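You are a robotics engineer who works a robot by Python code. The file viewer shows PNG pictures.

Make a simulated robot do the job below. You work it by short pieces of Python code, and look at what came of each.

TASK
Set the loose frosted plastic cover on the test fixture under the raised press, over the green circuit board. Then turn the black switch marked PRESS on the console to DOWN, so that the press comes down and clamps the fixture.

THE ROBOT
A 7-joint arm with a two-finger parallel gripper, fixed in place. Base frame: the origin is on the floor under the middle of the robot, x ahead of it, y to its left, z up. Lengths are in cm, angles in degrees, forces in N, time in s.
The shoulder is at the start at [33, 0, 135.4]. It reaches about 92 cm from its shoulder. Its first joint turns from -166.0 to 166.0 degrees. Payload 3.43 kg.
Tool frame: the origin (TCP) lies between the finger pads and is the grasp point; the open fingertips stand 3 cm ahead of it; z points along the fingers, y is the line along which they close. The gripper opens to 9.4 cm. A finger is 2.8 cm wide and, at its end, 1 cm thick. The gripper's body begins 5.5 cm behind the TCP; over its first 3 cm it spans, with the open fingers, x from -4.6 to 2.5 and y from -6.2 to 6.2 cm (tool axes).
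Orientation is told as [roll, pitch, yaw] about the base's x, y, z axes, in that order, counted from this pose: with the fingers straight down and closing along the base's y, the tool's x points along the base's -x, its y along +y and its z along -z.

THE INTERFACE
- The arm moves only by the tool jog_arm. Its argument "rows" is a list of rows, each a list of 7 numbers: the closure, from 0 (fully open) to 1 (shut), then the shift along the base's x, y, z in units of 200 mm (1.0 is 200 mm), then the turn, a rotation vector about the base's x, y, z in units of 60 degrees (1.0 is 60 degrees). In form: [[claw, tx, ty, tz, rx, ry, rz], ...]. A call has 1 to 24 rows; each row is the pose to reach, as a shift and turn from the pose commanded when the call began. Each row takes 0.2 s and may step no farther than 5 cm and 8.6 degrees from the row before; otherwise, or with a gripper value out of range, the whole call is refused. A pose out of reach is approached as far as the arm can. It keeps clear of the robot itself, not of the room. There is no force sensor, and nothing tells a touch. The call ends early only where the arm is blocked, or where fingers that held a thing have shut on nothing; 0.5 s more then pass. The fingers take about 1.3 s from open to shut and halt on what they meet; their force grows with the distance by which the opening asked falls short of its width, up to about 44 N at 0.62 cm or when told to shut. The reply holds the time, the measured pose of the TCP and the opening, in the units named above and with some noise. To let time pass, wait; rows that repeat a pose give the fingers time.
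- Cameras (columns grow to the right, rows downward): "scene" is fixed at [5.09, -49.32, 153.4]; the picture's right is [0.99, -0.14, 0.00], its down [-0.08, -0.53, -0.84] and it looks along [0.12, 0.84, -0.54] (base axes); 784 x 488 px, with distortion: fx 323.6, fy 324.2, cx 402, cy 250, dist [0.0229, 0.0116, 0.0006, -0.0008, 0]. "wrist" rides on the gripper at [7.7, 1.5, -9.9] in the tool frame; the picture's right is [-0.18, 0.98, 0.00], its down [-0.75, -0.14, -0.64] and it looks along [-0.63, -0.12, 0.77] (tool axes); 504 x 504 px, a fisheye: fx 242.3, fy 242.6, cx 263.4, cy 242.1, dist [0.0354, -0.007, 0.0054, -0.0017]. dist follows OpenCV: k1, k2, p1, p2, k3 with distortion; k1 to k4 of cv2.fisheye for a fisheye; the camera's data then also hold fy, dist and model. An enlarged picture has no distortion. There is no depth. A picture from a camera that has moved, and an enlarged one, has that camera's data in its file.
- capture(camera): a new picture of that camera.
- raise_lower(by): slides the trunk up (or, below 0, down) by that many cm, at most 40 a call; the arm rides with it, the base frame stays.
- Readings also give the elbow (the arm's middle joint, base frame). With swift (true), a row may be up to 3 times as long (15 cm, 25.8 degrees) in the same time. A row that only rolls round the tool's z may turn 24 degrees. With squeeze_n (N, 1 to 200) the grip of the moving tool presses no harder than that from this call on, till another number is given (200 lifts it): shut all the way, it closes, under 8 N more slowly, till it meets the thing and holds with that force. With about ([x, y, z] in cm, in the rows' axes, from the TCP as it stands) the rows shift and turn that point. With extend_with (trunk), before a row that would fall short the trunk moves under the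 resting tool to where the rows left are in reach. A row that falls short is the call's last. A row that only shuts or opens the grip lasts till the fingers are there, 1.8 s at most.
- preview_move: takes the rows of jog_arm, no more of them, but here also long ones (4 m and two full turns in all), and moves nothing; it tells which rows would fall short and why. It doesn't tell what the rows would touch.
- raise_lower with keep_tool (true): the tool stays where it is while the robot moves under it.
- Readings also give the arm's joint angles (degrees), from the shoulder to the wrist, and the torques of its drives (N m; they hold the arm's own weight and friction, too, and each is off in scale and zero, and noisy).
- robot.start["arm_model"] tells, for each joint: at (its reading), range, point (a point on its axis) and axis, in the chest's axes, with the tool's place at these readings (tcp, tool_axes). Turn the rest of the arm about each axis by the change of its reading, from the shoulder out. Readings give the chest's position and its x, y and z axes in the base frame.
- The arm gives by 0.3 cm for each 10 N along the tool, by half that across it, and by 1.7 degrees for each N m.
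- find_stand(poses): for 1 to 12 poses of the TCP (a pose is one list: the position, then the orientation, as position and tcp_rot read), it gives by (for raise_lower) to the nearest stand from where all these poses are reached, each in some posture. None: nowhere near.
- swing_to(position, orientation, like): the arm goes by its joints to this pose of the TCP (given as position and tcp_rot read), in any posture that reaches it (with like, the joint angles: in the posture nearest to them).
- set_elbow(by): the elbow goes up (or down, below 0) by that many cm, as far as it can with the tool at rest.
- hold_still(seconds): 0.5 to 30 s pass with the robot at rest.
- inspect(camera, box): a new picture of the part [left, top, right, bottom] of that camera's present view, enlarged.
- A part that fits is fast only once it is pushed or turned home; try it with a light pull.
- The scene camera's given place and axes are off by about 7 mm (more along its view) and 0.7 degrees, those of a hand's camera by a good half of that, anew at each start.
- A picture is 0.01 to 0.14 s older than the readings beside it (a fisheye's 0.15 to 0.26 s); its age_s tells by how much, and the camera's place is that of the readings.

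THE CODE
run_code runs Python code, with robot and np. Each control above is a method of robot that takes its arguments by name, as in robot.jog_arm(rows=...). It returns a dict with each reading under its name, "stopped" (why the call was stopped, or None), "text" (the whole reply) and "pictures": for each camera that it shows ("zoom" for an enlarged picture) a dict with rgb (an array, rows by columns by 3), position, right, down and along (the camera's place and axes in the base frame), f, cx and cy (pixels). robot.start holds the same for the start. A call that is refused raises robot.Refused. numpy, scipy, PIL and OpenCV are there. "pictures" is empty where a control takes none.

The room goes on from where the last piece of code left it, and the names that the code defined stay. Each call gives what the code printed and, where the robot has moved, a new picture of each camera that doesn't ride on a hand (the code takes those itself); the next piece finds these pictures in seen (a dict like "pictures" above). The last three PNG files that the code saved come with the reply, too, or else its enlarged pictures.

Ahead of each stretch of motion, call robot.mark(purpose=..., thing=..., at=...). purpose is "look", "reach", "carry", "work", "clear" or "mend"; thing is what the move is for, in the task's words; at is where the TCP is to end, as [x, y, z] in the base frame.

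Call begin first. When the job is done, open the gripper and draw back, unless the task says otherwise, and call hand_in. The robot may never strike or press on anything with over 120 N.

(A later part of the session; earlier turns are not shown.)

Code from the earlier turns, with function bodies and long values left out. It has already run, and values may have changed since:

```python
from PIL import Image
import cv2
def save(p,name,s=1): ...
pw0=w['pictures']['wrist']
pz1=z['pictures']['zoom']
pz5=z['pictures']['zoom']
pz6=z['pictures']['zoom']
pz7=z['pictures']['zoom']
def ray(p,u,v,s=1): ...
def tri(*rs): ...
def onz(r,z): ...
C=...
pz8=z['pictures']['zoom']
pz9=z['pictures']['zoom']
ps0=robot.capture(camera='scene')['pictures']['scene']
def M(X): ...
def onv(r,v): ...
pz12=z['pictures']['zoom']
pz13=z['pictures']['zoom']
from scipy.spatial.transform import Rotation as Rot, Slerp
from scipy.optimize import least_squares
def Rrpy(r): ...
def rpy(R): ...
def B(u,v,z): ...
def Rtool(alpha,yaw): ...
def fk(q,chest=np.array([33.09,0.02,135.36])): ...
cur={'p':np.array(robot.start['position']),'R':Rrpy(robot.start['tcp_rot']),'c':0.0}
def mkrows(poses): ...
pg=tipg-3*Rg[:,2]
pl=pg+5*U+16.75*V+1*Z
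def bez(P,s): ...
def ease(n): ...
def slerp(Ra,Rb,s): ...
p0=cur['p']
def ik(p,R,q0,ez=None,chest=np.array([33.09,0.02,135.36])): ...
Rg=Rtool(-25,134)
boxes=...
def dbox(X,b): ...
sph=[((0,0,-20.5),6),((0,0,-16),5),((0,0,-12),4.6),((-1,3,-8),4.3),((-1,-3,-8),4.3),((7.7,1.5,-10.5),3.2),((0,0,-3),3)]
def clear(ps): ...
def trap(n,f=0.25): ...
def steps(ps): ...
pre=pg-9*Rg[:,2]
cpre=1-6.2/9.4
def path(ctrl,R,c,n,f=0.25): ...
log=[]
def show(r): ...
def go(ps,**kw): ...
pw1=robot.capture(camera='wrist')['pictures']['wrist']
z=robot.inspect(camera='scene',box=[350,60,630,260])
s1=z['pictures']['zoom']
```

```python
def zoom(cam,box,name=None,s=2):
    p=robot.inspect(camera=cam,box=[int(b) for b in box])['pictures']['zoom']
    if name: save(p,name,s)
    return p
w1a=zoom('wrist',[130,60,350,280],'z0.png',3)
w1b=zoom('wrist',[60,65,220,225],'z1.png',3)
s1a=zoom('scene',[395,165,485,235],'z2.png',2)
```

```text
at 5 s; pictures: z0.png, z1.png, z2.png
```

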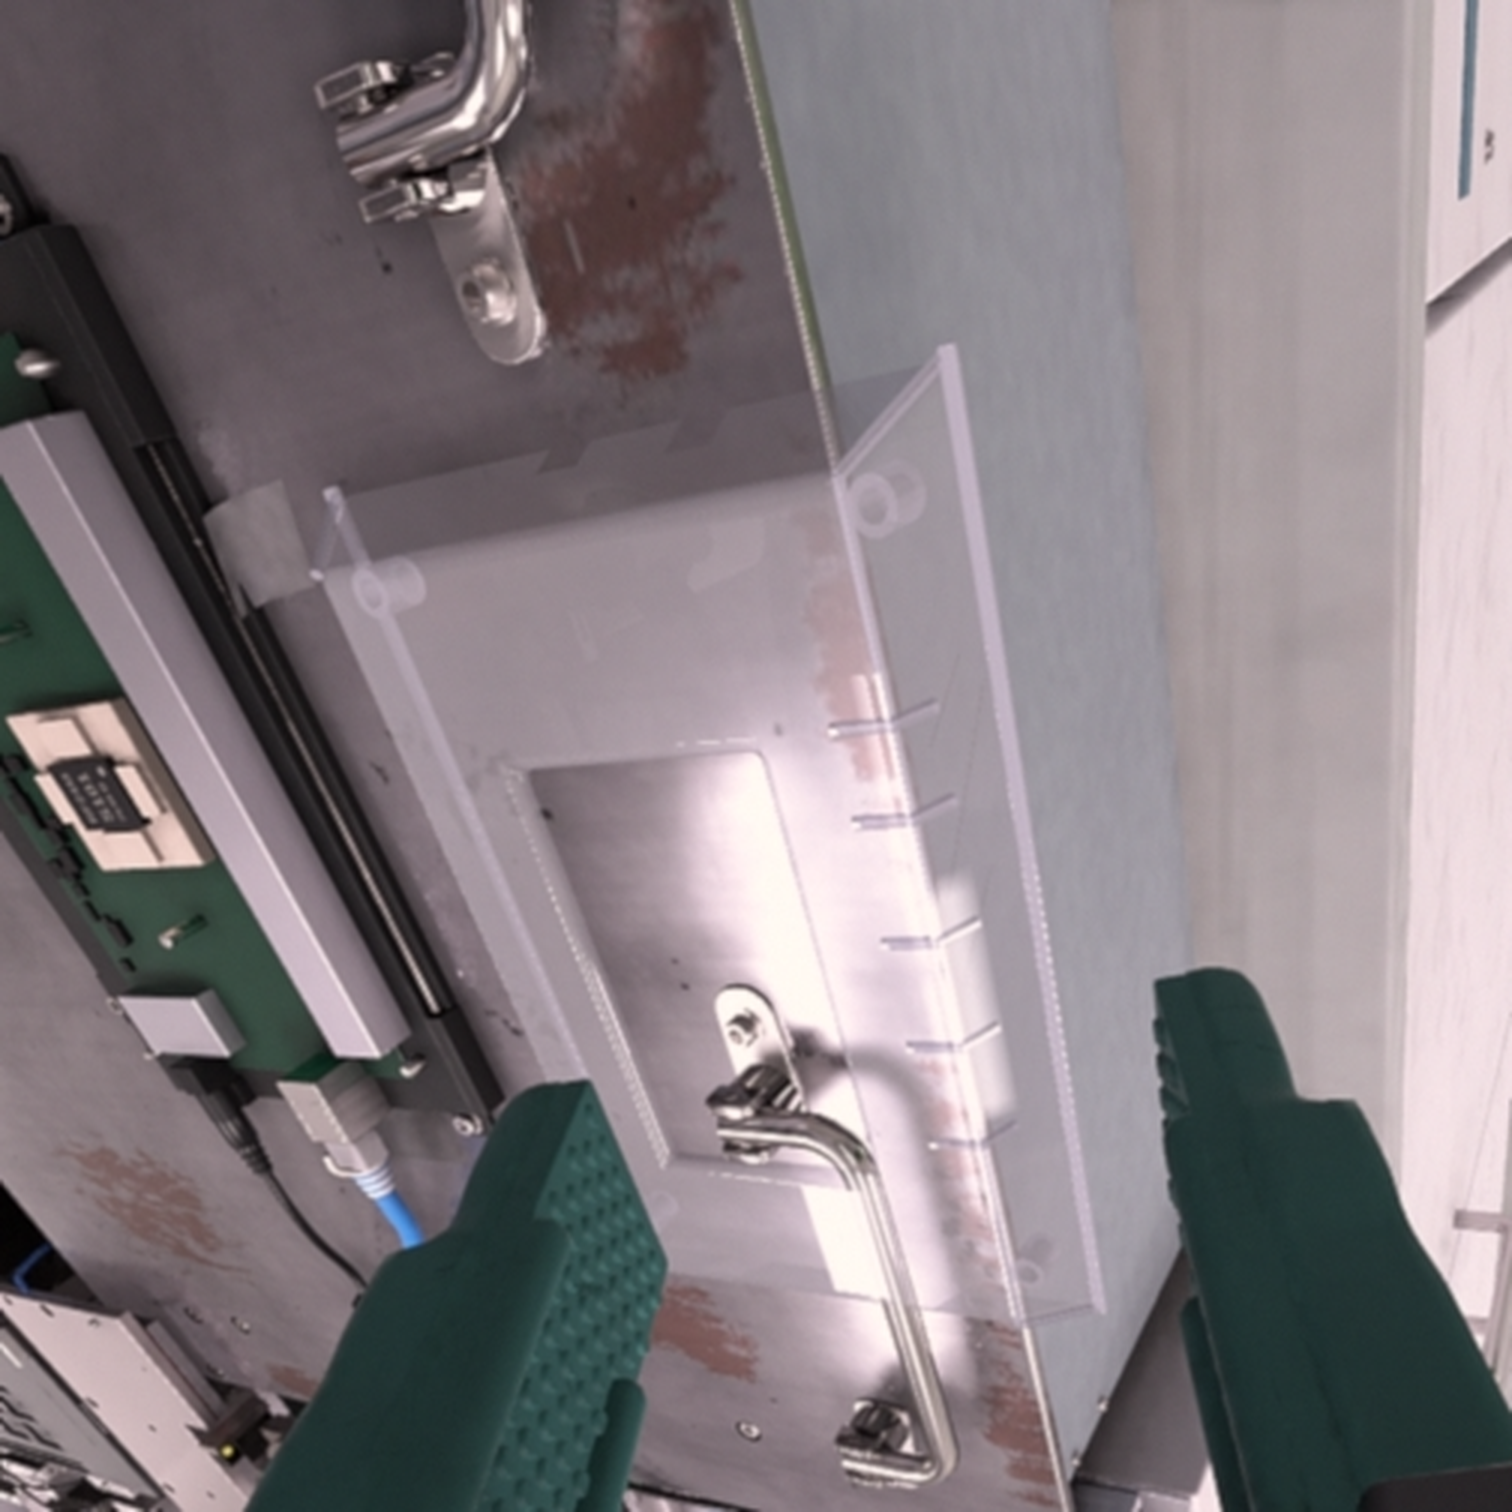

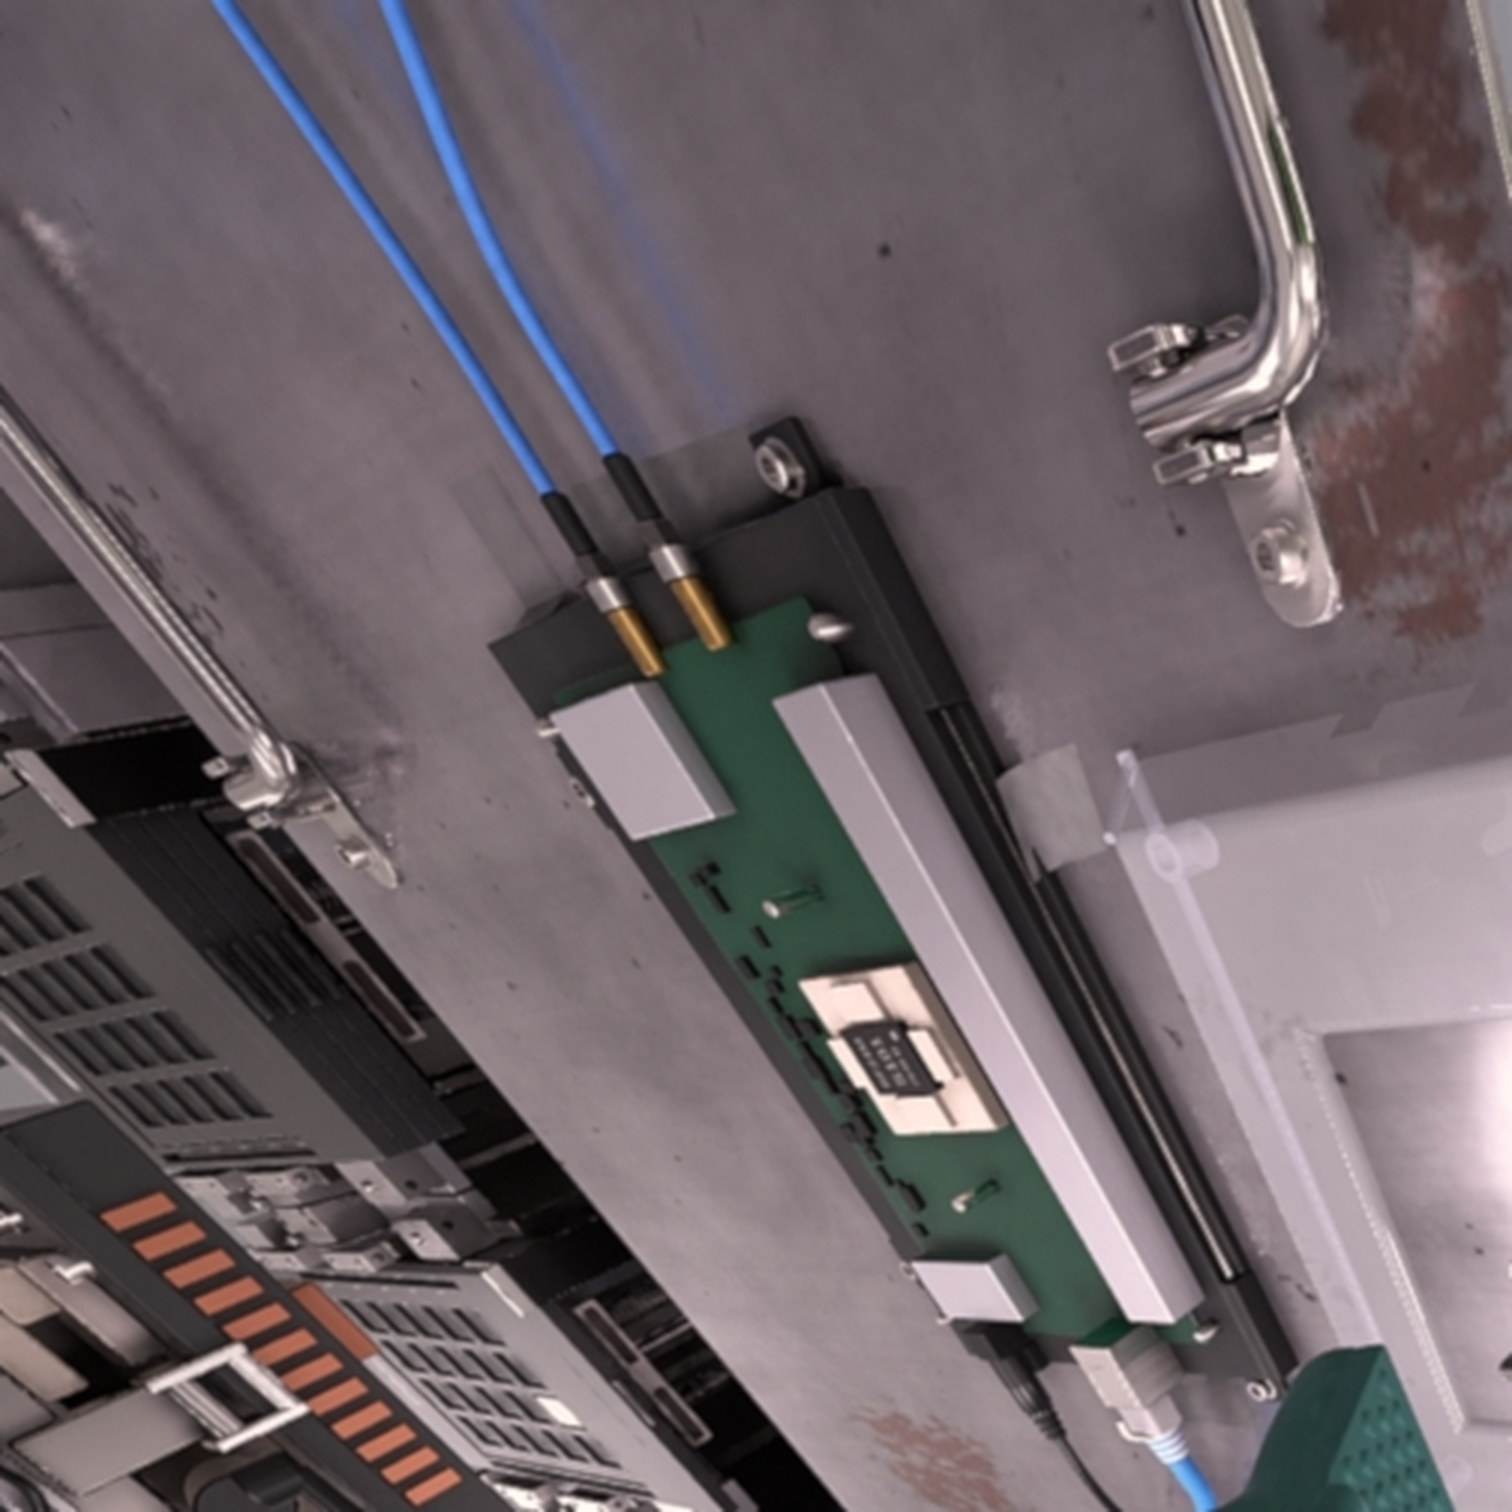

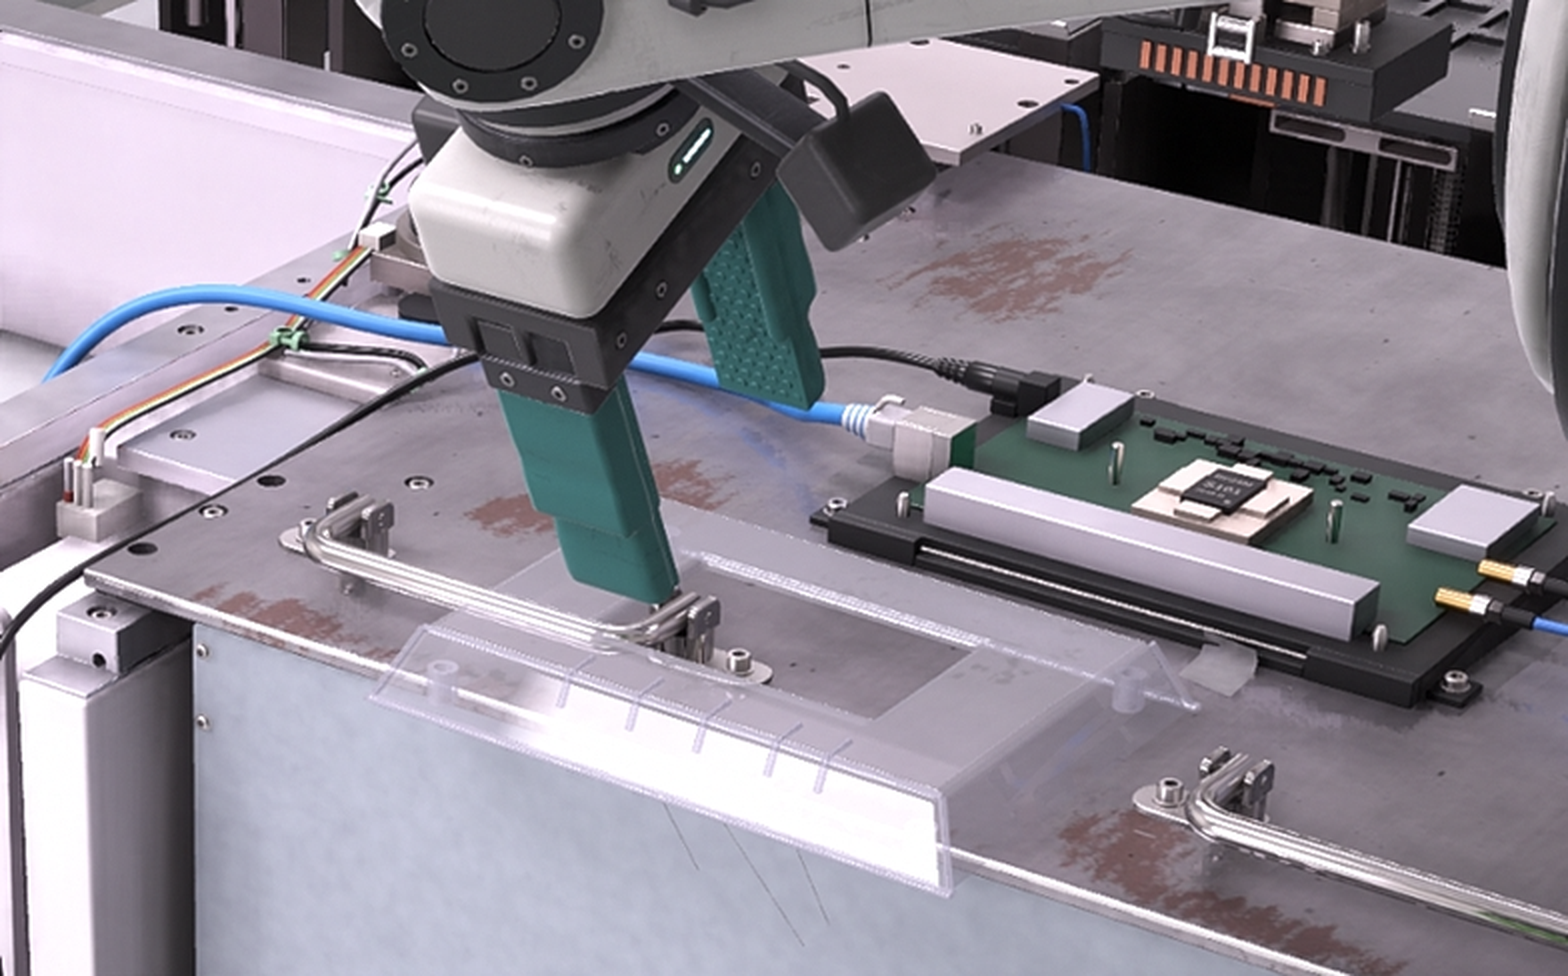

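```python
def camR(p): 
    A=np.array([p['right'],p['down'],p['along']],float).T; u_,_,vt=np.linalg.svd(A); return u_@vt
poses={0:(np.array(robot.start['position']),Rrpy(robot.start['tcp_rot']),9.41),1:(np.array(log[0]['position']),Rrpy(log[0]['tcp_rot']),6.22)}
# nominal mount
Rm=poses[1][1].T@camR(pw1); tm=poses[1][1].T@(np.array(pw1['position'])-poses[1][0]); print(tm,poses[0][1].T@(np.array(pw0['position'])-poses[0][0]))
print(Rot.from_matrix(Rm.T@poses[0][1].T@camR(pw0)).as_rotvec(degrees=True))
obs=[]
def add(cam,view,p,s,d,sig=2.0):
    for k,uv in d.items():
        o,dd=ray(p,*uv,s); o2,d2=ray(p,uv[0]+sig*.7,uv[1]+sig*.7,s); o2,d3=ray(p,uv[0]+sig*.7,uv[1]-sig*.7,s)
        obs.append((cam,view,k,camR(p).T@dd,max(np.linalg.norm(d2-dd),np.linalg.norm(d3-dd))))
add('s',0,pz6,2,{k:v[0] for k,v in C.items()}); add('w',0,pz7,2,{k:v[1] for k,v in C.items()})
add('s',0,pz6,2,{'pinFL':(289,474),'pinBL':(596,280),'scrFL':(178,490),'barFRt':(1033,656),'barBRt':(1076,621),'barFLt':(325,460),'barBLt':(372,431),'shRFL':(1121,531),'shRFR':(1255,562),'shRBL':(1213,460),'sockBR':(966,467),'sockBL':(777,418)})
add('w',0,pz7,2,{'shRFL':(567,629),'shRFR':(497,695),'shRBL':(587,692),'sockBR':(676,548),'sockBL':(810,423),'barBRt':(501,566),'wFR':(520,54)})
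add('s',0,pz5,2,{'bushFR':(1008,655),'bushFL':(222,392),'bushBL':(587,168),'flFR':(1057,768),'flFL':(95,441),'tFR':(1040,600),'tBR':(1390,352),'wFR':(932,480),'wBR':(1110,352),'wBL':(648,205),'hsL':(710,369),'hsR':(1421,583),'dot1':(1063,360),'dot2':(798,387)})
add('w',1,w1a,3,{'bushFR':(872,506),'bushBR':(372,589),'bushFL':(1029,1273),'flFR':(950,347),'flFL':(1102,1311),'flBR':(332,491),'tFR':(838,473),'tBR':(317,575),'wFR':(762,751),'wBR':(510,768),'wBL':(665,1166),'hsL':(740,1030),'hsR':(472,297),'dot1':(547,813),'dot2':(684,986)},3)
add('w',1,w1b,3,{'pinFR':(813,629),'pinBR':(540,732),'pinFL':(1197,1337),'pinBL':(940,1321),'scrFR':(771,466),'scrFL':(1260,1391),'scrBR':(577,791),'postR':(771,909),'postL':(958,1205),'baseBRtop':(489,646),'barFRt':(822,683),'barBRt':(774,701),'barFLt':(1176,1322),'barBLt':(1127,1319),'shRFL':(714,819),'shRFR':(634,684),'shRBL':(636,839),'sockBR':(799,980),'sockBL':(895,1133)},3)
btn=[('TEST',(180,213),(624,210)),('RAISE',(563,340),(494,381)),('RESET',(251,205),(633,265)),('LOWER',(422,293),(533,328)),('CLEAR',(295,251),(576,270)),('TF',(322,192),(644,320)),('TR',(442,229),(599,371))]
add('s',0,pz1,1,{k:a for k,a,b in btn},1.5); add('w',0,pw0,2,{k:b for k,a,b in btn},1.5)
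# gripper features
add('w',0,pw0,2,{'g-a':(214,668),'g-b':(304,671),'g+b':(615,651),'g+a':(756,628)},1.5)
add('s',0,pz12,2,{'g+a':(434,575),'g+b':(481,581),'g-b':(600,598),'g-a':(654,605)})
add('s',1,s1a,2,{'g+a':(622,340),'g+b':(661,289),'g-b':(756,169)})
add('s',1,s1a,2,{'f-+':(810,411),'f--':(721,388)},3)
add('w',1,w1a,3,{'f-+':(587,1080),'f--':(667,1262),'f++':(1155,981)},5)
add('w',0,pz13,2,{'f-+':(351,364),'f--':(381,425),'f++':(644,312)},2)
def rv(x): return Rot.from_rotvec(np.radians(x)).as_matrix()
Rs0=camR(ps0); ts0=np.array(ps0['position'],float)
level=[['pinFR','pinBR','pinFL','pinBL'],['bushFR','bushBR','bushFL','bushBL'],['TEST','RAISE','RESET','LOWER','CLEAR','TF','TR'],['scrFR','scrFL','scrBR','scrBL']]
def BA():
    names=sorted({o[2] for o in obs if o[2][1] not in '+-'}); views=sorted(poses)
    def unpack(x):
        Rs=rv(x[3:6])@Rs0; ts=ts0+x[:3]; Rw=rv(x[9:12])@Rm; tw=tm+x[6:9]; g=x[12:19]
        P={v:(poses[v][0]+x[19+6*i:22+6*i],rv(x[22+6*i:25+6*i])@poses[v][1],poses[v][2]) for i,v in enumerate(views)}
        X=dict(zip(names,x[19+6*len(views):].reshape(-1,3))); return Rs,ts,Rw,tw,g,P,X
    def f(x):
        Rs,ts,Rw,tw,g,P,X=unpack(x); r=[]
        for cam,v,k,d,sg in obs:
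            p,R,w=P[v]
            if k[1] in '+-':
                sy=1 if k[1]=='+' else -1
                if k[0]=='g': l=np.array([g[0],sy*(g[2] if k[2]=='a' else g[3]),g[1]])
                else: l=np.array([(1 if k[2]=='+' else -1)*g[4],sy*(w/2+g[5]),g[6]])
                Y=p+R@l
            else: Y=X[k]
            c=Rs.T@(Y-ts) if cam=='s' else Rw.T@(R.T@(Y-p)-tw)
            r+=list((c/np.linalg.norm(c)-d)/sg)
        r+=list(x[:3]/0.6)+list(x[3:6]/0.5)+list(x[6:9]/0.3)+list(x[9:12]/0.3)+[(g[4]-1.35)/0.2,g[5]/0.1,(g[6]-3)/0.07]
        for i in range(len(views)): r+=list(x[19+6*i:22+6*i]/0.05)+list(x[22+6*i:25+6*i]/0.1)
        for L in level:
            zs=np.array([X[k][2] for k in L]); r+=list((zs-zs.mean())/0.04)
        return np.array(r)
    X0=[]
    for k in names:
        rs=[(ts0,Rs0@d) if cam=='s' else (poses[v][0]+poses[v][1]@tm,poses[v][1]@Rm@d) for cam,v,kk,d,sg in obs if kk==k]
        X0+=list(tri(*rs)[0] if len(rs)>1 else onz(rs[0],98.5))
    x0=np.r_[np.zeros(12),[2.3,-6.5,4.3,2.6,1.35,0,3],np.zeros(6*len(views)),X0]
    s=least_squares(f,x0,loss='soft_l1')
    res=np.linalg.norm(s.fun[:3*len(obs)].reshape(-1,3),axis=1)
    print('cost',s.cost,'rms',np.sqrt((res**2).mean()),[(o[0],o[1],o[2],round(e,1)) for o,e in zip(obs,res) if e>2])
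    print(s.x[:19+6*len(views)])
    return unpack(s.x)
Rs,ts,Rw,tw,g,PP,X=BA()
for k in X: print(k,M(X[k]))
```

```text
[  7.69   1.43 -10.03] [  7.85   1.43 -10.09]
[-0.06  0.03  0.14]
cost 94.3501068974901 rms 4.152142999667487 [('w', 0, 'wFR', np.float64(44.2)), ('w', 1, 'wFR', np.float64(10.7))]
[ 0.23 -1.03  0.3  -0.1   0.72  1.01  0.04  0.6   0.53 -0.4   0.02  0.09
  2.52 -6.49  3.91  2.14  1.35  0.11  2.99 -0.01  0.   -0.01  0.01 -0.03
  0.02  0.01  0.    0.   -0.03  0.   -0.04]
CLEAR [ 48.74 -19.27  92.98]
LOWER [ 57.65 -19.17  92.98]
RAISE [ 66.62 -19.15  92.98]
RESET [ 44.28 -14.37  92.98]
TEST [ 39.84 -19.26  92.98]
TF [48.7  -8.74 92.98]
TR [57.63 -8.8  92.98]
barBLt [-10.5   -1.47  97.13]
barBRt [ 3.79 -1.6  97.25]
barFLt [-10.4   -3.39  97.24]
barFRt [ 3.81 -3.29 97.22]
baseBRtop [ 6.32  9.49 95.94]
bushBL [-16.13  -8.95  96.21]
bushBR [-0.11 -9.25 96.22]
bushFL [-16.04 -20.6   96.23]
bushFR [ -0.14 -20.69  96.18]
dot1 [ -4.39 -11.86  96.79]
dot2 [ -9.34 -12.35  95.04]
flBR [ 1.58 -8.1  95.19]
flFL [-17.75 -21.99  95.35]
flFR [  1.59 -21.96  95.17]
hsL [ -9.91 -14.42  96.03]
hsR [  3.71 -13.78  95.76]
pinBL [-11.26   8.42  96.65]
pinBR [ 4.54  8.52 96.64]
pinFL [-11.27  -3.12  96.65]
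pinFR [ 4.62 -3.1  96.66]
postL [-7.03  2.51 97.38]
postR [ 0.33  2.54 97.37]
scrBL [-10.12  10.2   95.72]
scrBR [ 3.36 10.28 95.73]
scrFL [-13.6   -3.15  95.72]
scrFR [ 7.05 -2.99 95.71]
shRBL [ 2.21  7.38 96.71]
shRFL [ 2.14  3.8  96.59]
shRFR [ 4.77  3.74 96.67]
sockBL [-5.34  4.74 96.55]
sockBR [-1.39  4.67 96.59]
tBR [ 0.45 -9.1  97.27]
tFR [  0.5  -20.91  97.44]
tapeBR [ 8.07  9.54 93.8 ]
wBL [-12.97 -11.84  97.39]
wBR [ -3.35 -12.06  97.33]
wFR [ -3.89 -16.89  96.62]
at 5 s; pictures: none, as the robot has not moved
```

```python
obs=[o for o in obs if not(o[0]=='w' and o[1]==0 and o[2]=='wFR') and o[2] not in('tapeBR',)]
Rs,ts,Rw,tw,g,PP,X=BA()
for k in X: print(k,M(X[k]))
for i in range(4):
    c=robot.capture(camera='wrist'); print(c['pictures']['wrist']['position'],c['pictures']['wrist']['along']*100,c.keys())
print(w1a['position'],w1b['position'],pw1['position'])
print(fk(log[0]['joint angles'])[0],log[0]['position'])
```

```text
cost 23.114493080074254 rms 0.5474236915864451 []
[ 0.   -1.07  0.28 -0.07  0.72  0.9   0.04  0.61  0.52 -0.38  0.03  0.14
  2.5  -6.49  3.92  2.14  1.35  0.11  2.99 -0.    0.01 -0.01  0.02 -0.05
  0.    0.   -0.    0.   -0.04 -0.01 -0.04]
CLEAR [ 48.76 -19.24  92.88]
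LOWER [ 57.7  -19.15  92.88]
RAISE [ 66.69 -19.15  92.88]
RESET [ 44.31 -14.32  92.88]
TEST [ 39.85 -19.21  92.88]
TF [48.74 -8.69 92.88]
TR [57.7  -8.76 92.88]
barBLt [-10.5   -1.41  97.12]
barBRt [ 3.8  -1.55 97.23]
barFLt [-10.38  -3.36  97.25]
barFRt [ 3.83 -3.27 97.21]
baseBRtop [ 6.35  9.55 95.92]
bushBL [-16.15  -8.89  96.2 ]
bushBR [-0.1  -9.21 96.2 ]
bushFL [-16.07 -20.57  96.22]
bushFR [ -0.14 -20.7   96.18]
dot1 [ -4.38 -11.86  96.8 ]
dot2 [ -9.33 -12.36  95.06]
flBR [ 1.58 -8.06 95.16]
flFL [-17.76 -21.99  95.36]
flFR [  1.59 -21.97  95.17]
hsL [ -9.9  -14.42  96.05]
hsR [  3.72 -13.79  95.76]
pinBL [-11.25   8.52  96.63]
pinBR [ 4.57  8.59 96.62]
pinFL [-11.28  -3.04  96.63]
pinFR [ 4.63 -3.05 96.64]
postL [-7.03  2.59 97.36]
postR [ 0.34  2.61 97.35]
scrBL [-10.1   10.29  95.7 ]
scrBR [ 3.39 10.34 95.71]
scrFL [-13.61  -3.08  95.7 ]
scrFR [ 7.07 -2.96 95.7 ]
shRBL [ 2.24  7.44 96.69]
shRFL [ 2.16  3.86 96.57]
shRFR [ 4.79  3.8  96.65]
sockBL [-5.33  4.82 96.53]
sockBR [-1.38  4.75 96.57]
tBR [ 0.46 -9.1  97.27]
tFR [  0.5  -20.92  97.45]
wBL [-12.95 -11.85  97.42]
wBR [ -3.34 -12.07  97.34]
wFR [ -3.34 -18.    97.27]
[ 29.95  44.86 117.43] [-13.05  75.18 -64.62] dict_keys(['stopped', 'text', 'taken', 'pictures'])
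[ 29.95  44.86 117.43] [-13.05  75.18 -64.62] dict_keys(['stopped', 'text', 'taken', 'pictures'])
[ 29.95  44.86 117.43] [-13.05  75.18 -64.62] dict_keys(['stopped', 'text', 'taken', 'pictures'])
[ 29.95  44.86 117.43] [-13.05  75.18 -64.62] dict_keys(['stopped', 'text', 'taken', 'pictures'])
[ 29.95  44.86 117.43] [ 29.95  44.86 117.43] [ 29.95  44.86 117.43]
[ 28.59  54.15 108.96] [28.54, 54.22, 108.94]
at 5 s; pictures: none, as the robot has not moved
```

```python
def cs(p):
    q=dict(p); q.update(position=ts,right=Rs[:,0],down=Rs[:,1],along=Rs[:,2]); return q
def cw(p,v):
    pp,R,_=PP[v] if v in PP else poses[v]; A=R@Rw; q=dict(p); q.update(position=pp+R@tw,right=A[:,0],down=A[:,1],along=A[:,2]); return q
def proj(p,Y,s=1):
    c=camR(p).T@(np.array(Y)-p['position'])
    if p.get('model')=='fisheye':
        K=np.array([[p['f'],0,p['cx']],[0,p['fy'],p['cy']],[0,0,1.]])
        u,v=cv2.fisheye.distortPoints(np.array([[c[:2]/c[2]]]),K,np.array(p['dist'],float))[0,0]
    else: u,v=p['f']*c[0]/c[2]+p['cx'],p['f']*c[1]/c[2]+p['cy']
    return np.array([(u+.5)*s-.5,(v+.5)*s-.5])
o1,d1=ray(cs(pz8),135,533,2); o2,d2=ray(cs(pz8),1040,668,2); n=np.cross(d1,d2)
o,d=ray(cw(pz9,0),911,391,2); Bc=o+d*((o1-o)@n/(d@n)); print('beam corner',M(Bc),'back',M(onz(ray(cw(pz9,0),929,533,2),Bc[2])),'left',M(onz((o1,d1),Bc[2])))
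a,e=tri(ray(cs(s1a),1319,78,2),ray(cw(w1b,1),104,1224,3)); print('head stripe R top',M(a),e)
a,e=tri(ray(cs(s1a),1250,58,2),ray(cw(w1b,1),240,1352,3)); print('latch',M(a),e)
q=log[0]['joint angles']; p_,R_,pts,axs=fk(q)
for L in [20.5,24,27,30]: print(L,proj(cs(s1),p_-L*R_[:,2],2))
print([proj(cs(s1),pts[5]+k*axs[5],2) for k in (-5,5)])
s1b=zoom('scene',[390,110,500,190],'z0.png',2)
im=np.array(Image.open('z0.png'))
for L in [0,10,15,20.5,24,27,30]: cv2.circle(im,tuple(int(x) for x in proj(cs(s1b),p_-L*R_[:,2],2)),4,(255,0,0),-1)
for k in (-8,-4,4,8): cv2.circle(im,tuple(int(x) for x in proj(cs(s1b),pts[5]+k*axs[5],2)),4,(0,0,255),-1)
Image.fromarray(im).save('z0.png')
```

```text
beam corner [ 20.76 -12.63 127.06] back [ 20.79  -6.94 127.06] left [-84.47 -13.62 127.06]
head stripe R top [ -0.53  -0.19 111.09] [0.03 0.03]
latch [ -2.9    0.24 111.07] [0.01 0.01]
20.5 [439.74 411.38]
24 [426.06 362.69]
27 [413.71 318.74]
30 [400.74 272.58]
[array([439.84, 461.98]), array([439.71, 363.97])]
at 5 s; pictures: z0.png
```

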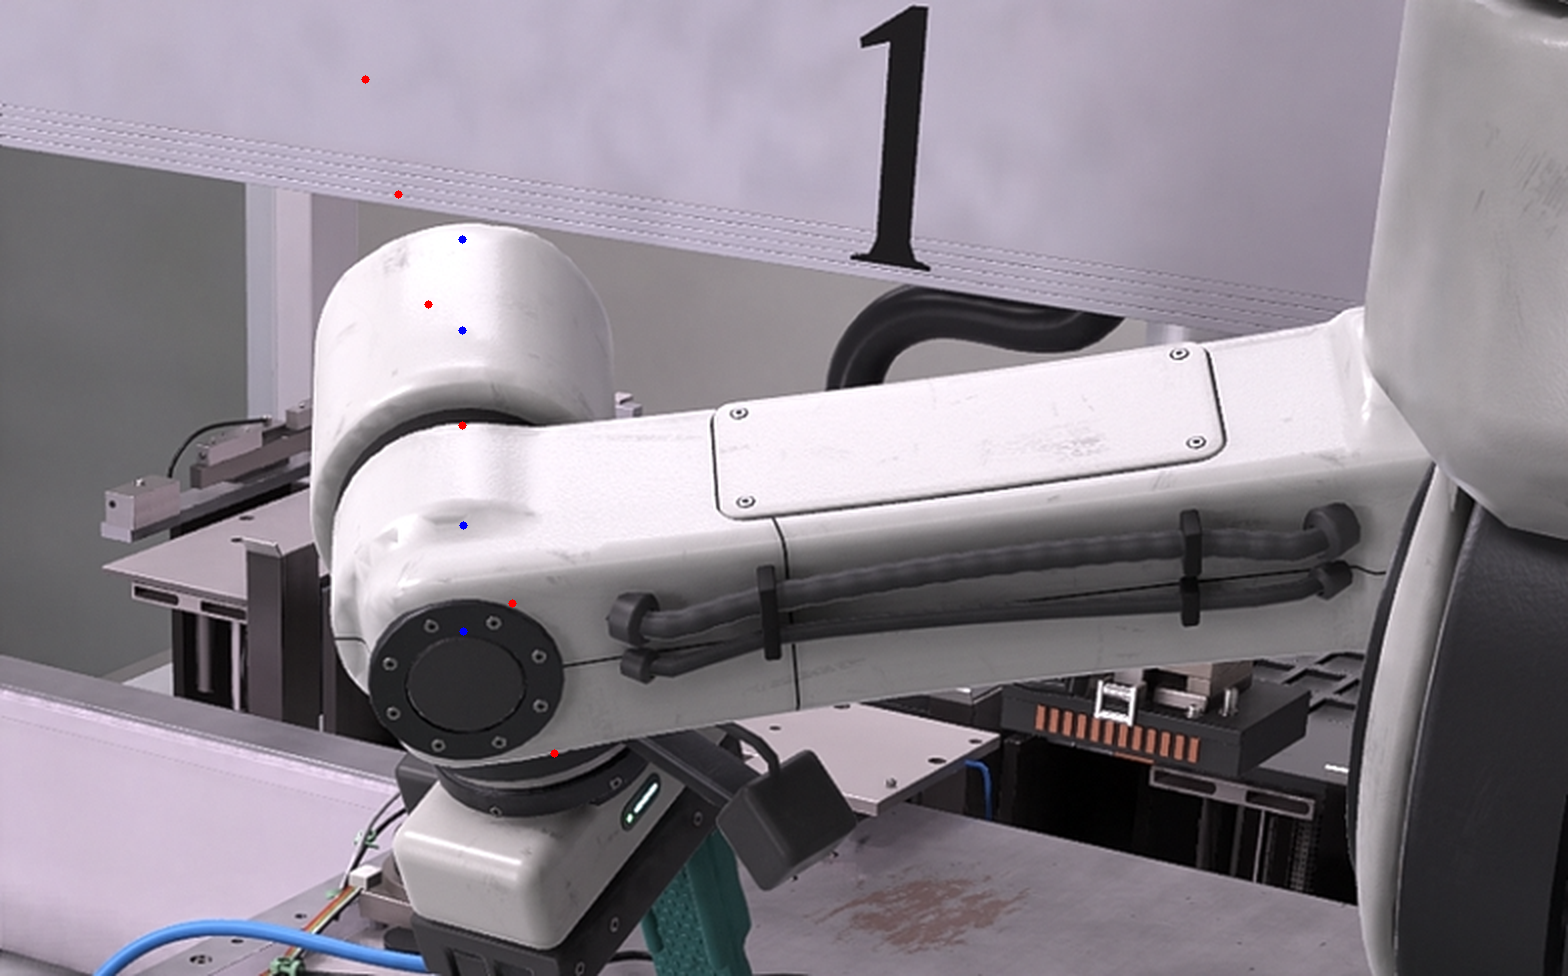

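```python
Rg=Rtool(-25,134.5)
mid=B(-8.17,-20.0,96.25)
pg=mid+(0.6-3)*Rg[:,2]
pre2=pg-2.2*Rg[:,2]
robot.mark(purpose='reach',thing='frosted plastic cover',at=[float(x) for x in pg])
r=go(path([pre2-2.5*Rg[:,2],pre2],Rg,cpre,7,0.4))
def reg(v,r):
    poses[v]=(np.array(r['position']),Rrpy(r['tcp_rot']),r['width'])
reg(2,r)
pw2=robot.capture(camera='wrist')['pictures']['wrist']
w2a=zoom('wrist',[120,50,380,310],'z0.png',3)
w2b=zoom('wrist',[30,90,210,270],'z1.png',3)
s2a=zoom('scene',[400,180,484,236],'z2.png',2)
```

```text
time_s: 7.2
position: [29.16, 59.18, 100.46]
tcp_rot: [-25.2, -0.1, 134.5]
width: 6.22
joint angles: [-57.6, 77.8, -107.7, 96.9, 52.2, -85.4, 28.0]
joint torques: [0.2, 21.67, 8.05, 2.18, -1.57, -0.04, -0.06]
elbow: [49.39, 32.27, 126.31]
joints allow a turn about the tool's z of: [190.0, -30.0]
trunk travel left (down, up): [-54.9, 6.1]
chest position: [33.09, 0.02, 135.33]
chest axes: [[1.0, 0.0, -0.0001], [0.0, 1.0, -0.0002], [0.0001, 0.0002, 1.0]]
M [ -8.15 -22.03 100.46]
err [-0.03 -0.09  0.04] [ 0.21 -0.07 -0.  ]
at 7 s; pictures: scene, z0.png, z1.png, z2.png
```

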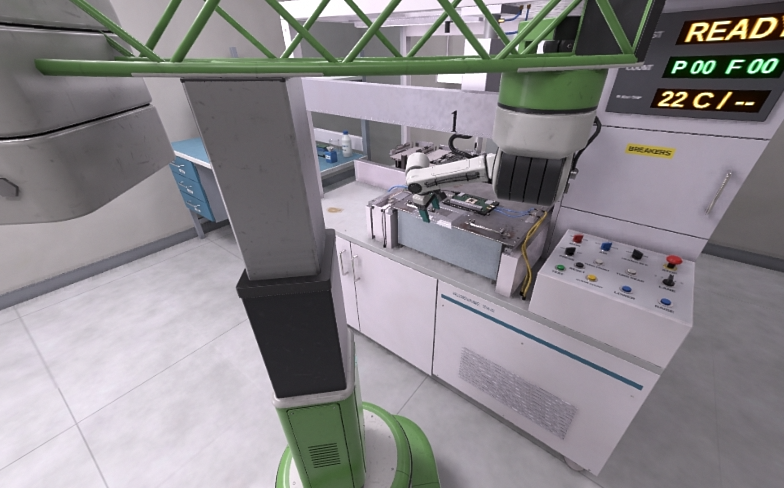

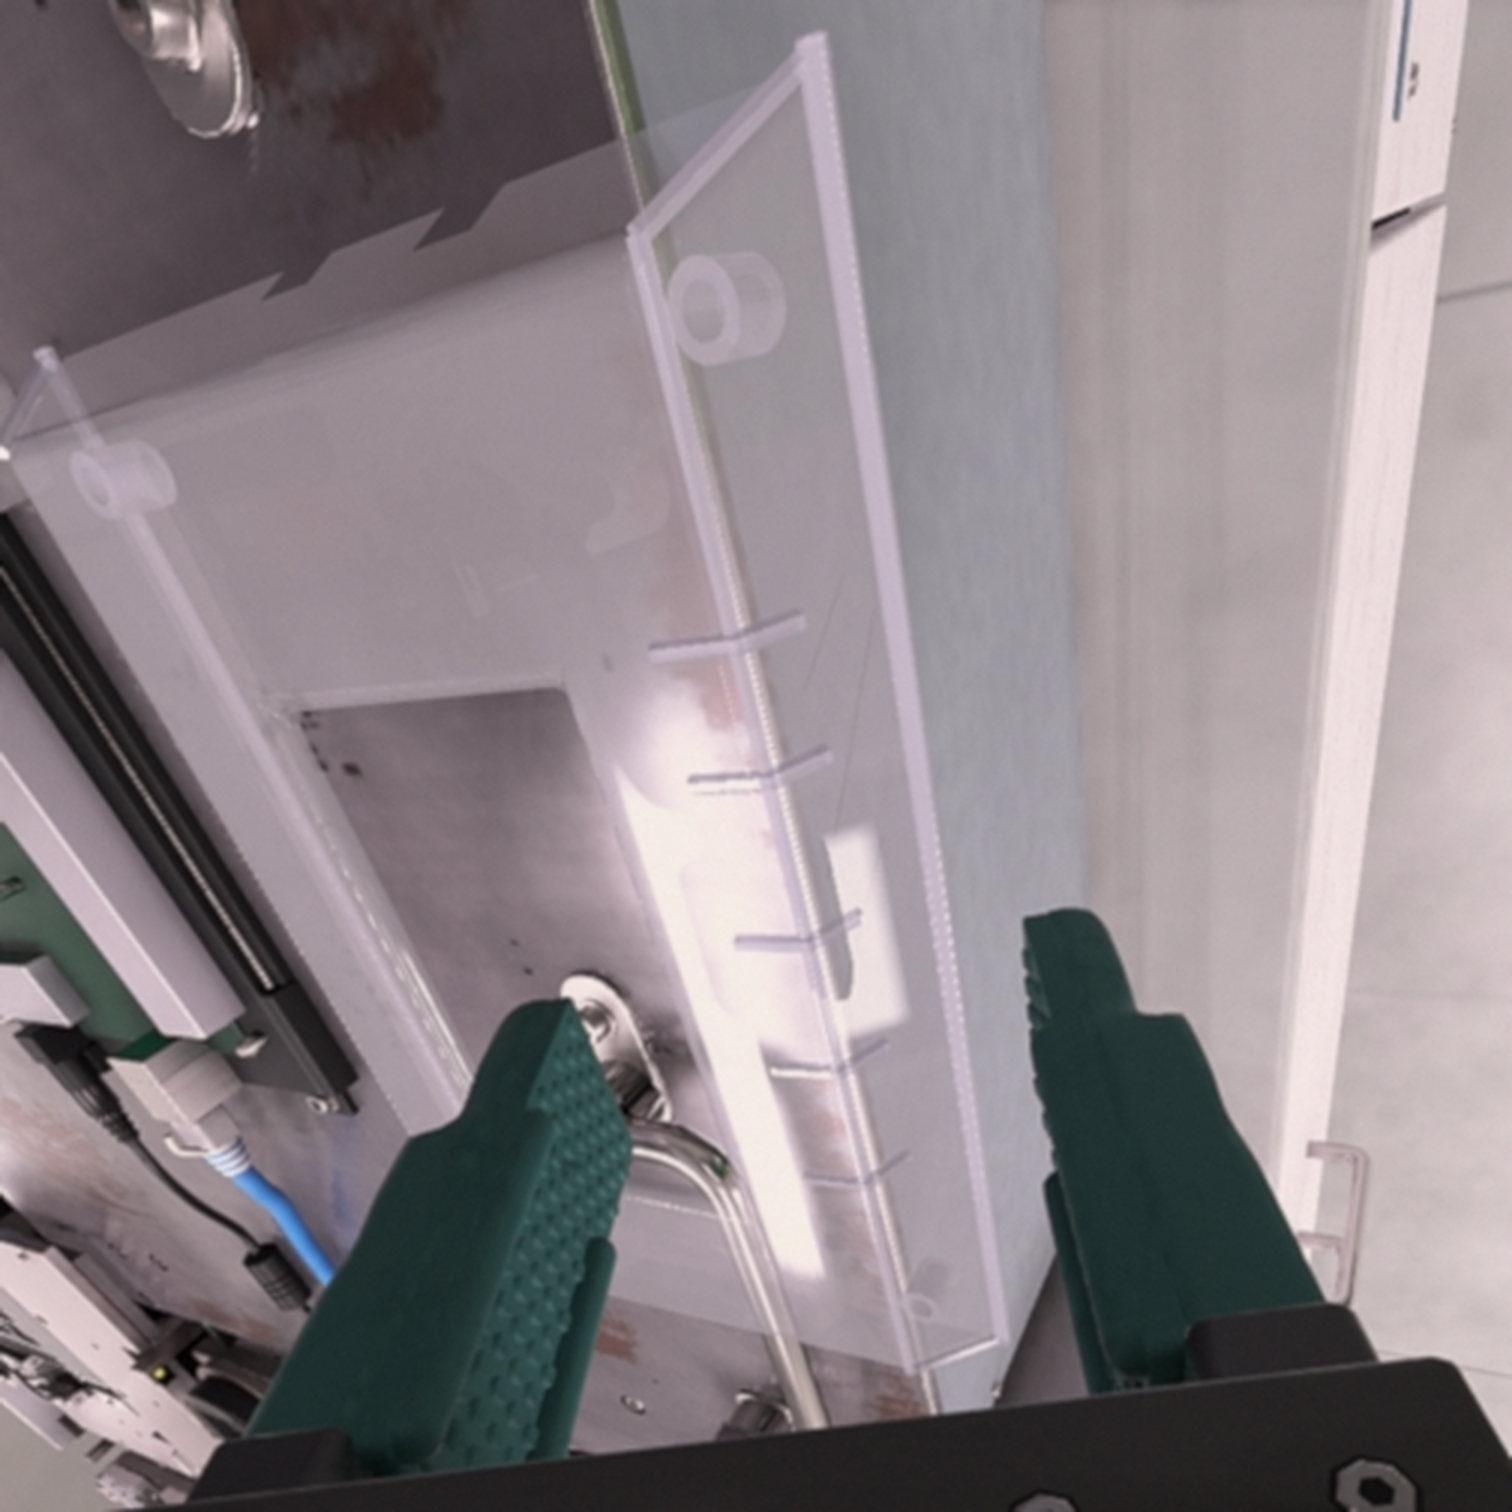

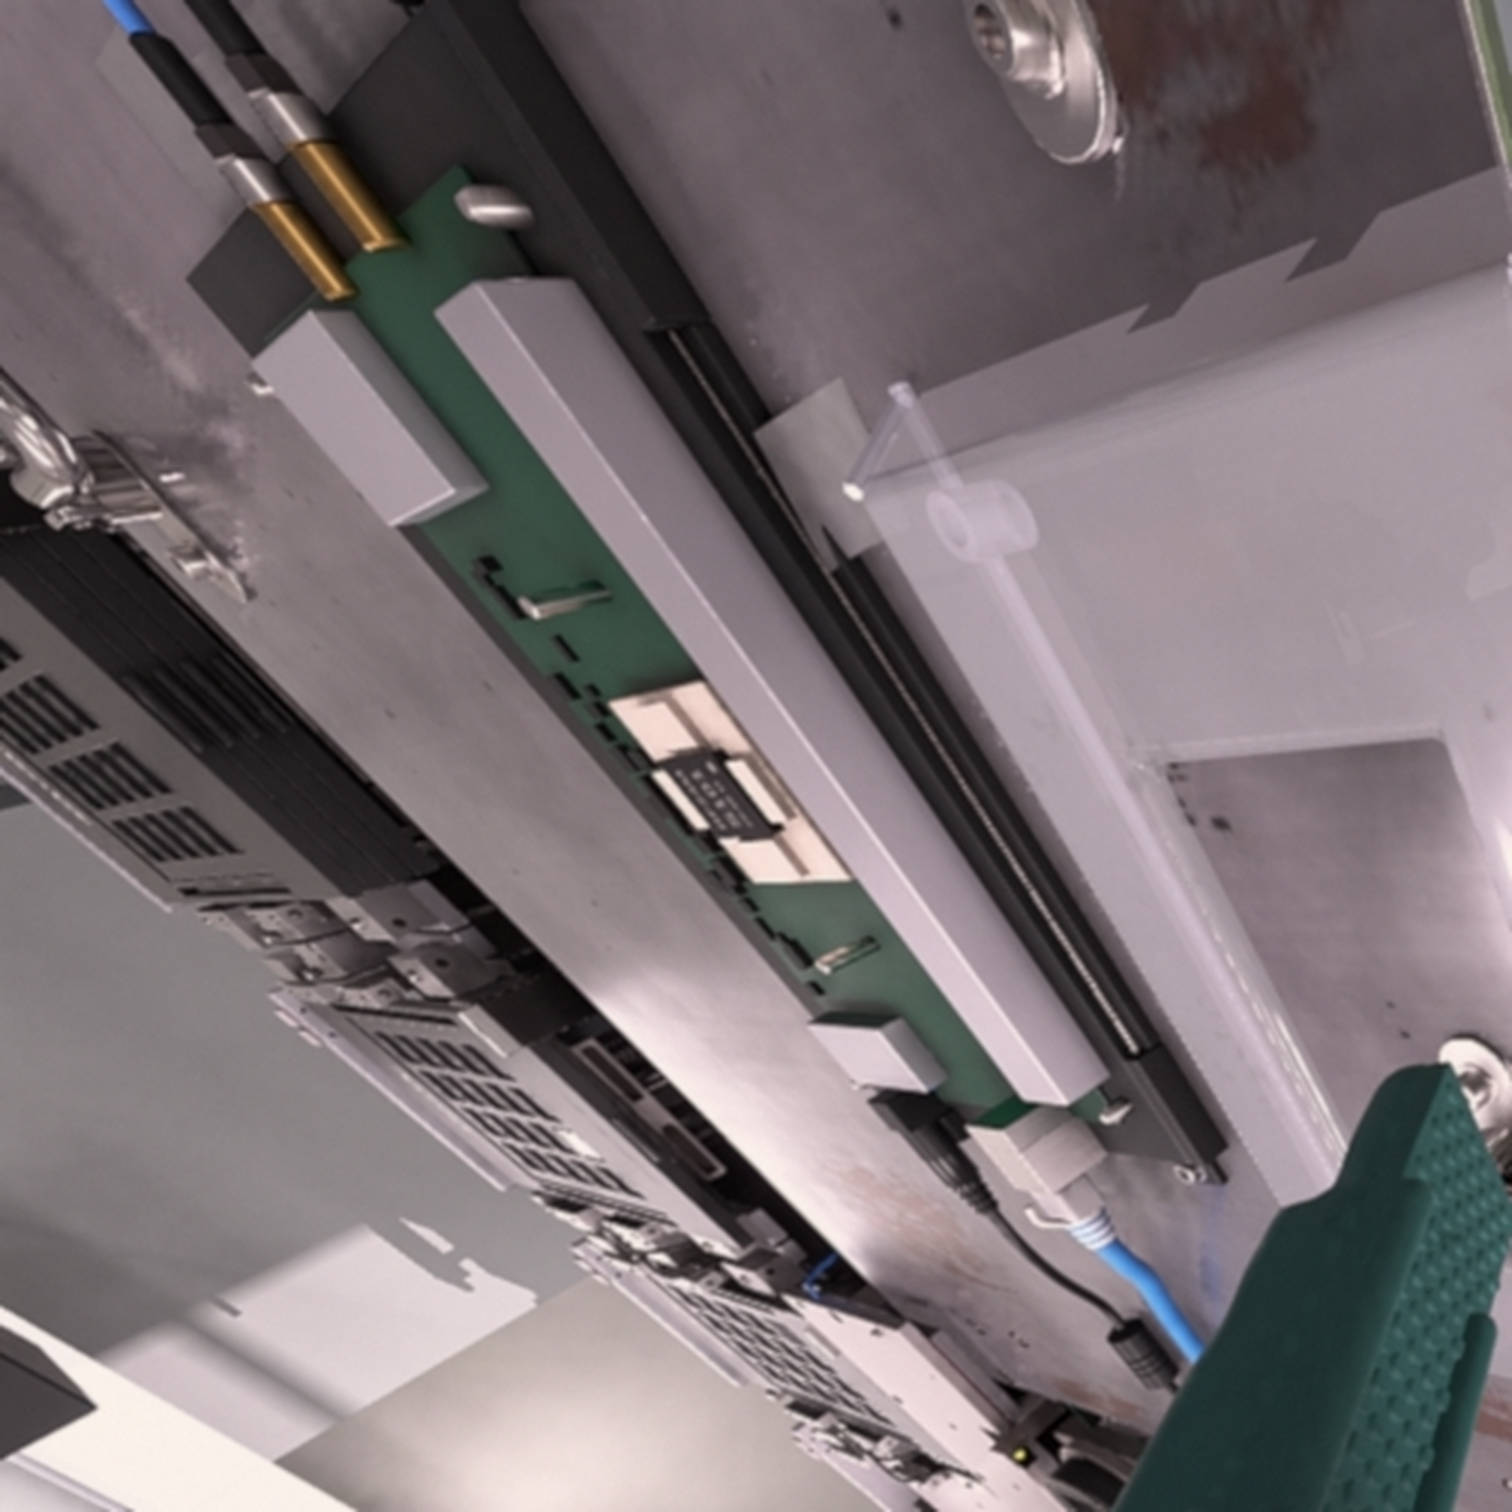

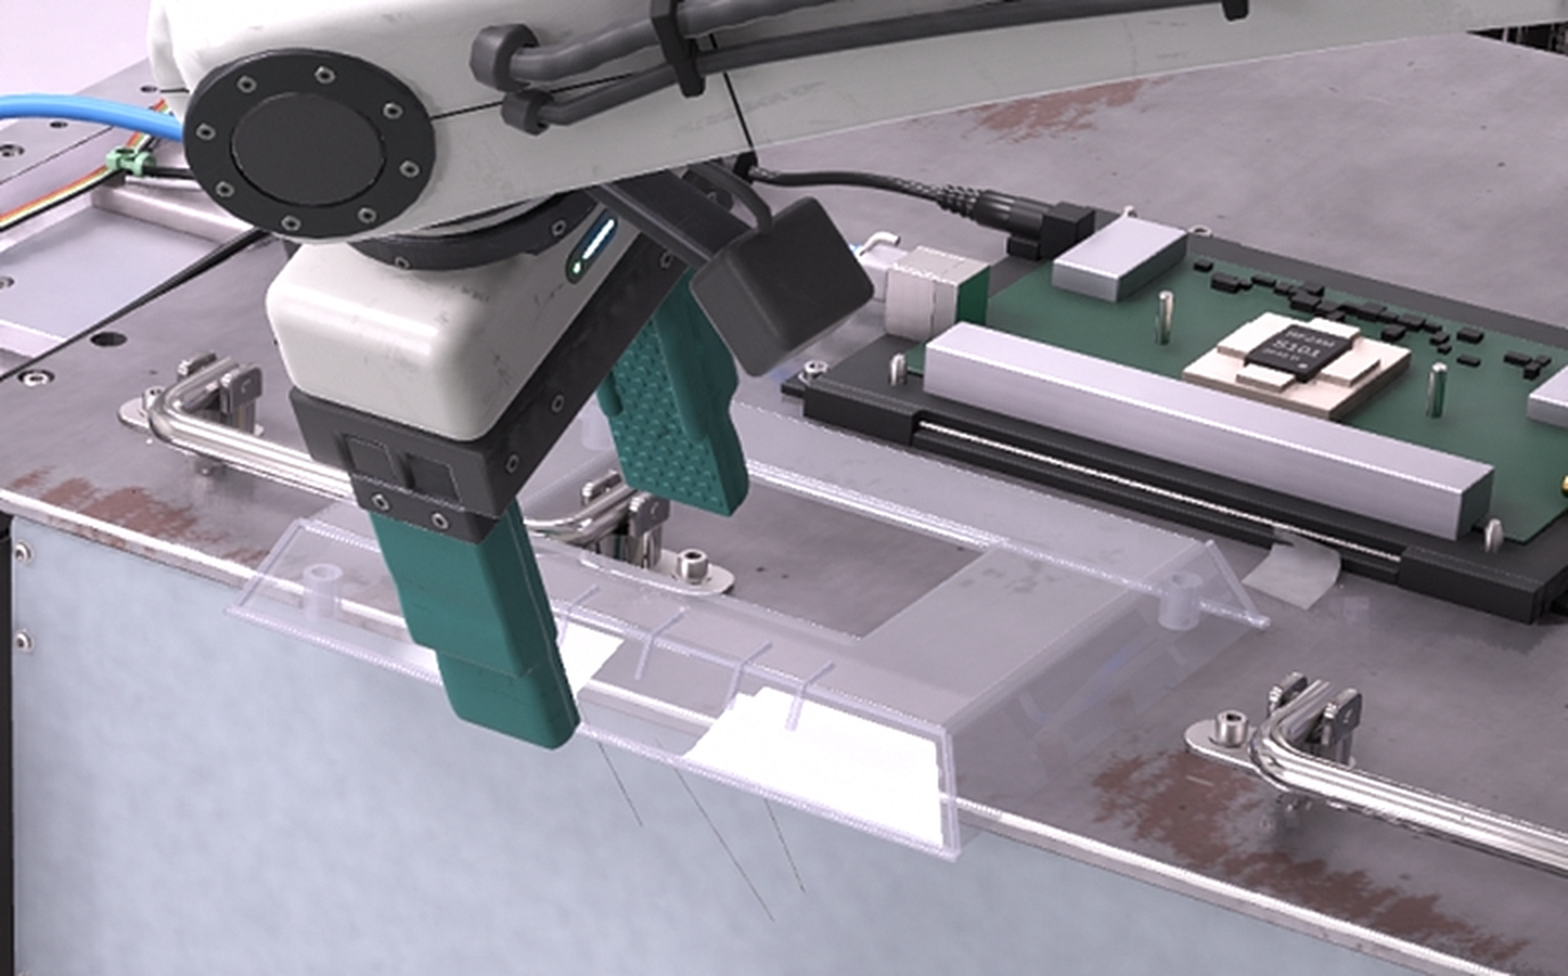

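```python
obs=[o for o in obs if o[2]!='dot1']
add('w',2,w2a,3,{'bushFR':(704,310),'bushBR':(96,483),'bushFL':(919,1306),'flFR':(815,37),'flFL':(1002,1345),'flBR':(45,353),'tFR':(636,234),'wFR':(565,680),'wBR':(272,700),'dot2':(528,971)},3)
add('w',2,w2b,3,{'pinFR':(462,200),'pinBR':(250,383),'pinFL':(1103,1117),'pinBL':(853,1087),'scrFL':(1186,1176),'postR':(529,607),'postL':(822,965),'baseBRtop':(187,279),'barFRt':(477,281),'barBRt':(436,314),'barFLt':(1062,1104),'barBLt':(1018,1098),'shRFL':(446,496),'shRFR':(318,310),'shRBL':(390,525),'sockBR':(609,702),'sockBL':(754,882),'hsR':(988,28),'tBR':(853,490)},3)
add('s',2,s2a,2,{'g+a':(513,462),'g+b':(558,402),'g-b':(667,260)})
add('s',2,s2a,2,{'f-+':(733,517),'f--':(628,488)},3)
Rs,ts,Rw,tw,g,PP,X=BA()
for k in X: print(k,M(X[k]), Rg.T@(X[k]-pg) if k[0] in 'fw' else '')
def fit2(A,Bm):
    A=np.array(A);Bm=np.array(Bm);a=A-A.mean(0);b=Bm-Bm.mean(0)
    th=np.degrees(np.arctan2((a[:,0]*b[:,1]-a[:,1]*b[:,0]).sum(),(a[:,:2]*b[:,:2]).sum())); return M(A.mean(0)),M(Bm.mean(0)),th
cn=['FL','FR','BR','BL']
print(fit2([X['bush'+k] for k in cn],[X['pin'+k] for k in cn]))
```

```text
cost 40.624708009215894 rms 0.6897184249706745 [('s', 0, 'shRFL', np.float64(2.8)), ('w', 2, 'shRFL', np.float64(2.6))]
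[-0.22 -1.01  0.23 -0.09  0.69  0.76 -0.02  0.6   0.58 -0.36  0.05  0.14
  2.49 -6.45  3.89  2.13  1.35  0.09  2.99  0.    0.01 -0.01  0.   -0.07
 -0.03  0.06 -0.06 -0.02 -0.1  -0.06 -0.21 -0.06  0.05  0.03  0.    0.03
  0.1 ]
CLEAR [ 48.84 -19.22  92.78] 
LOWER [ 57.78 -19.14  92.78] 
RAISE [ 66.78 -19.15  92.78] 
RESET [ 44.39 -14.3   92.78] 
TEST [ 39.91 -19.19  92.78] 
TF [48.83 -8.66 92.78] 
TR [57.79 -8.74 92.78] 
barBLt [-10.09  -1.89  97.36] 
barBRt [ 3.91 -1.52 97.17] 
barFLt [-10.04  -3.73  97.42] 
barFRt [ 3.93 -3.23 97.15] 
baseBRtop [ 6.48  9.6  95.87] 
bushBL [-16.05  -8.82  96.14] 
bushBR [-0.02 -9.17 96.14] 
bushFL [-15.98 -20.51  96.15] 
bushFR [ -0.07 -20.66  96.12] 
dot2 [ -9.19 -12.38  95.04] 
flBR [ 1.68 -8.04 95.1 ] [  9.74 -10.43   8.53]
flFL [-17.73 -21.87  95.27] [-9.54  2.18  2.46]
flFR [  1.66 -21.94  95.12] [9.85 2.16 2.63]
hsL [ -9.8 -14.4  96. ] 
hsR [  3.83 -13.82  95.75] 
pinBL [-11.09   8.51  96.6 ] 
pinBR [ 4.74  8.53 96.6 ] 
pinFL [-11.1   -3.08  96.61] 
pinFR [ 4.77 -3.1  96.62] 
postL [-6.87  2.57 97.33] 
postR [ 0.48  2.6  97.32] 
scrBL [-9.92 10.27 95.68] 
scrBR [ 3.55 10.31 95.69] 
scrFL [-13.47  -3.08  95.68] 
scrFR [ 7.19 -2.98 95.67] 
shRBL [ 2.36  7.46 96.64] 
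shRFL [ 2.33  3.76 96.67] 
shRFR [ 4.92  3.81 96.57] 
sockBL [-5.17  4.78 96.51] 
sockBR [-1.23  4.73 96.53] 
tBR [ 0.57 -9.1  97.22] 
tFR [  0.54 -20.87  97.37] 
wBL [-12.83 -11.84  97.38] [-4.73 -7.84  4.81]
wBR [ -3.13 -12.26  97.4 ] [ 4.97 -7.54  4.65]
wFR [ -3.23 -18.04  97.26] [ 4.92 -2.24  2.33]
(array([ -8.03, -14.79,  96.14]), array([-3.17,  2.72, 96.61]), np.float64(0.5701018541290728))
at 7 s; pictures: none, as the robot has not moved
```

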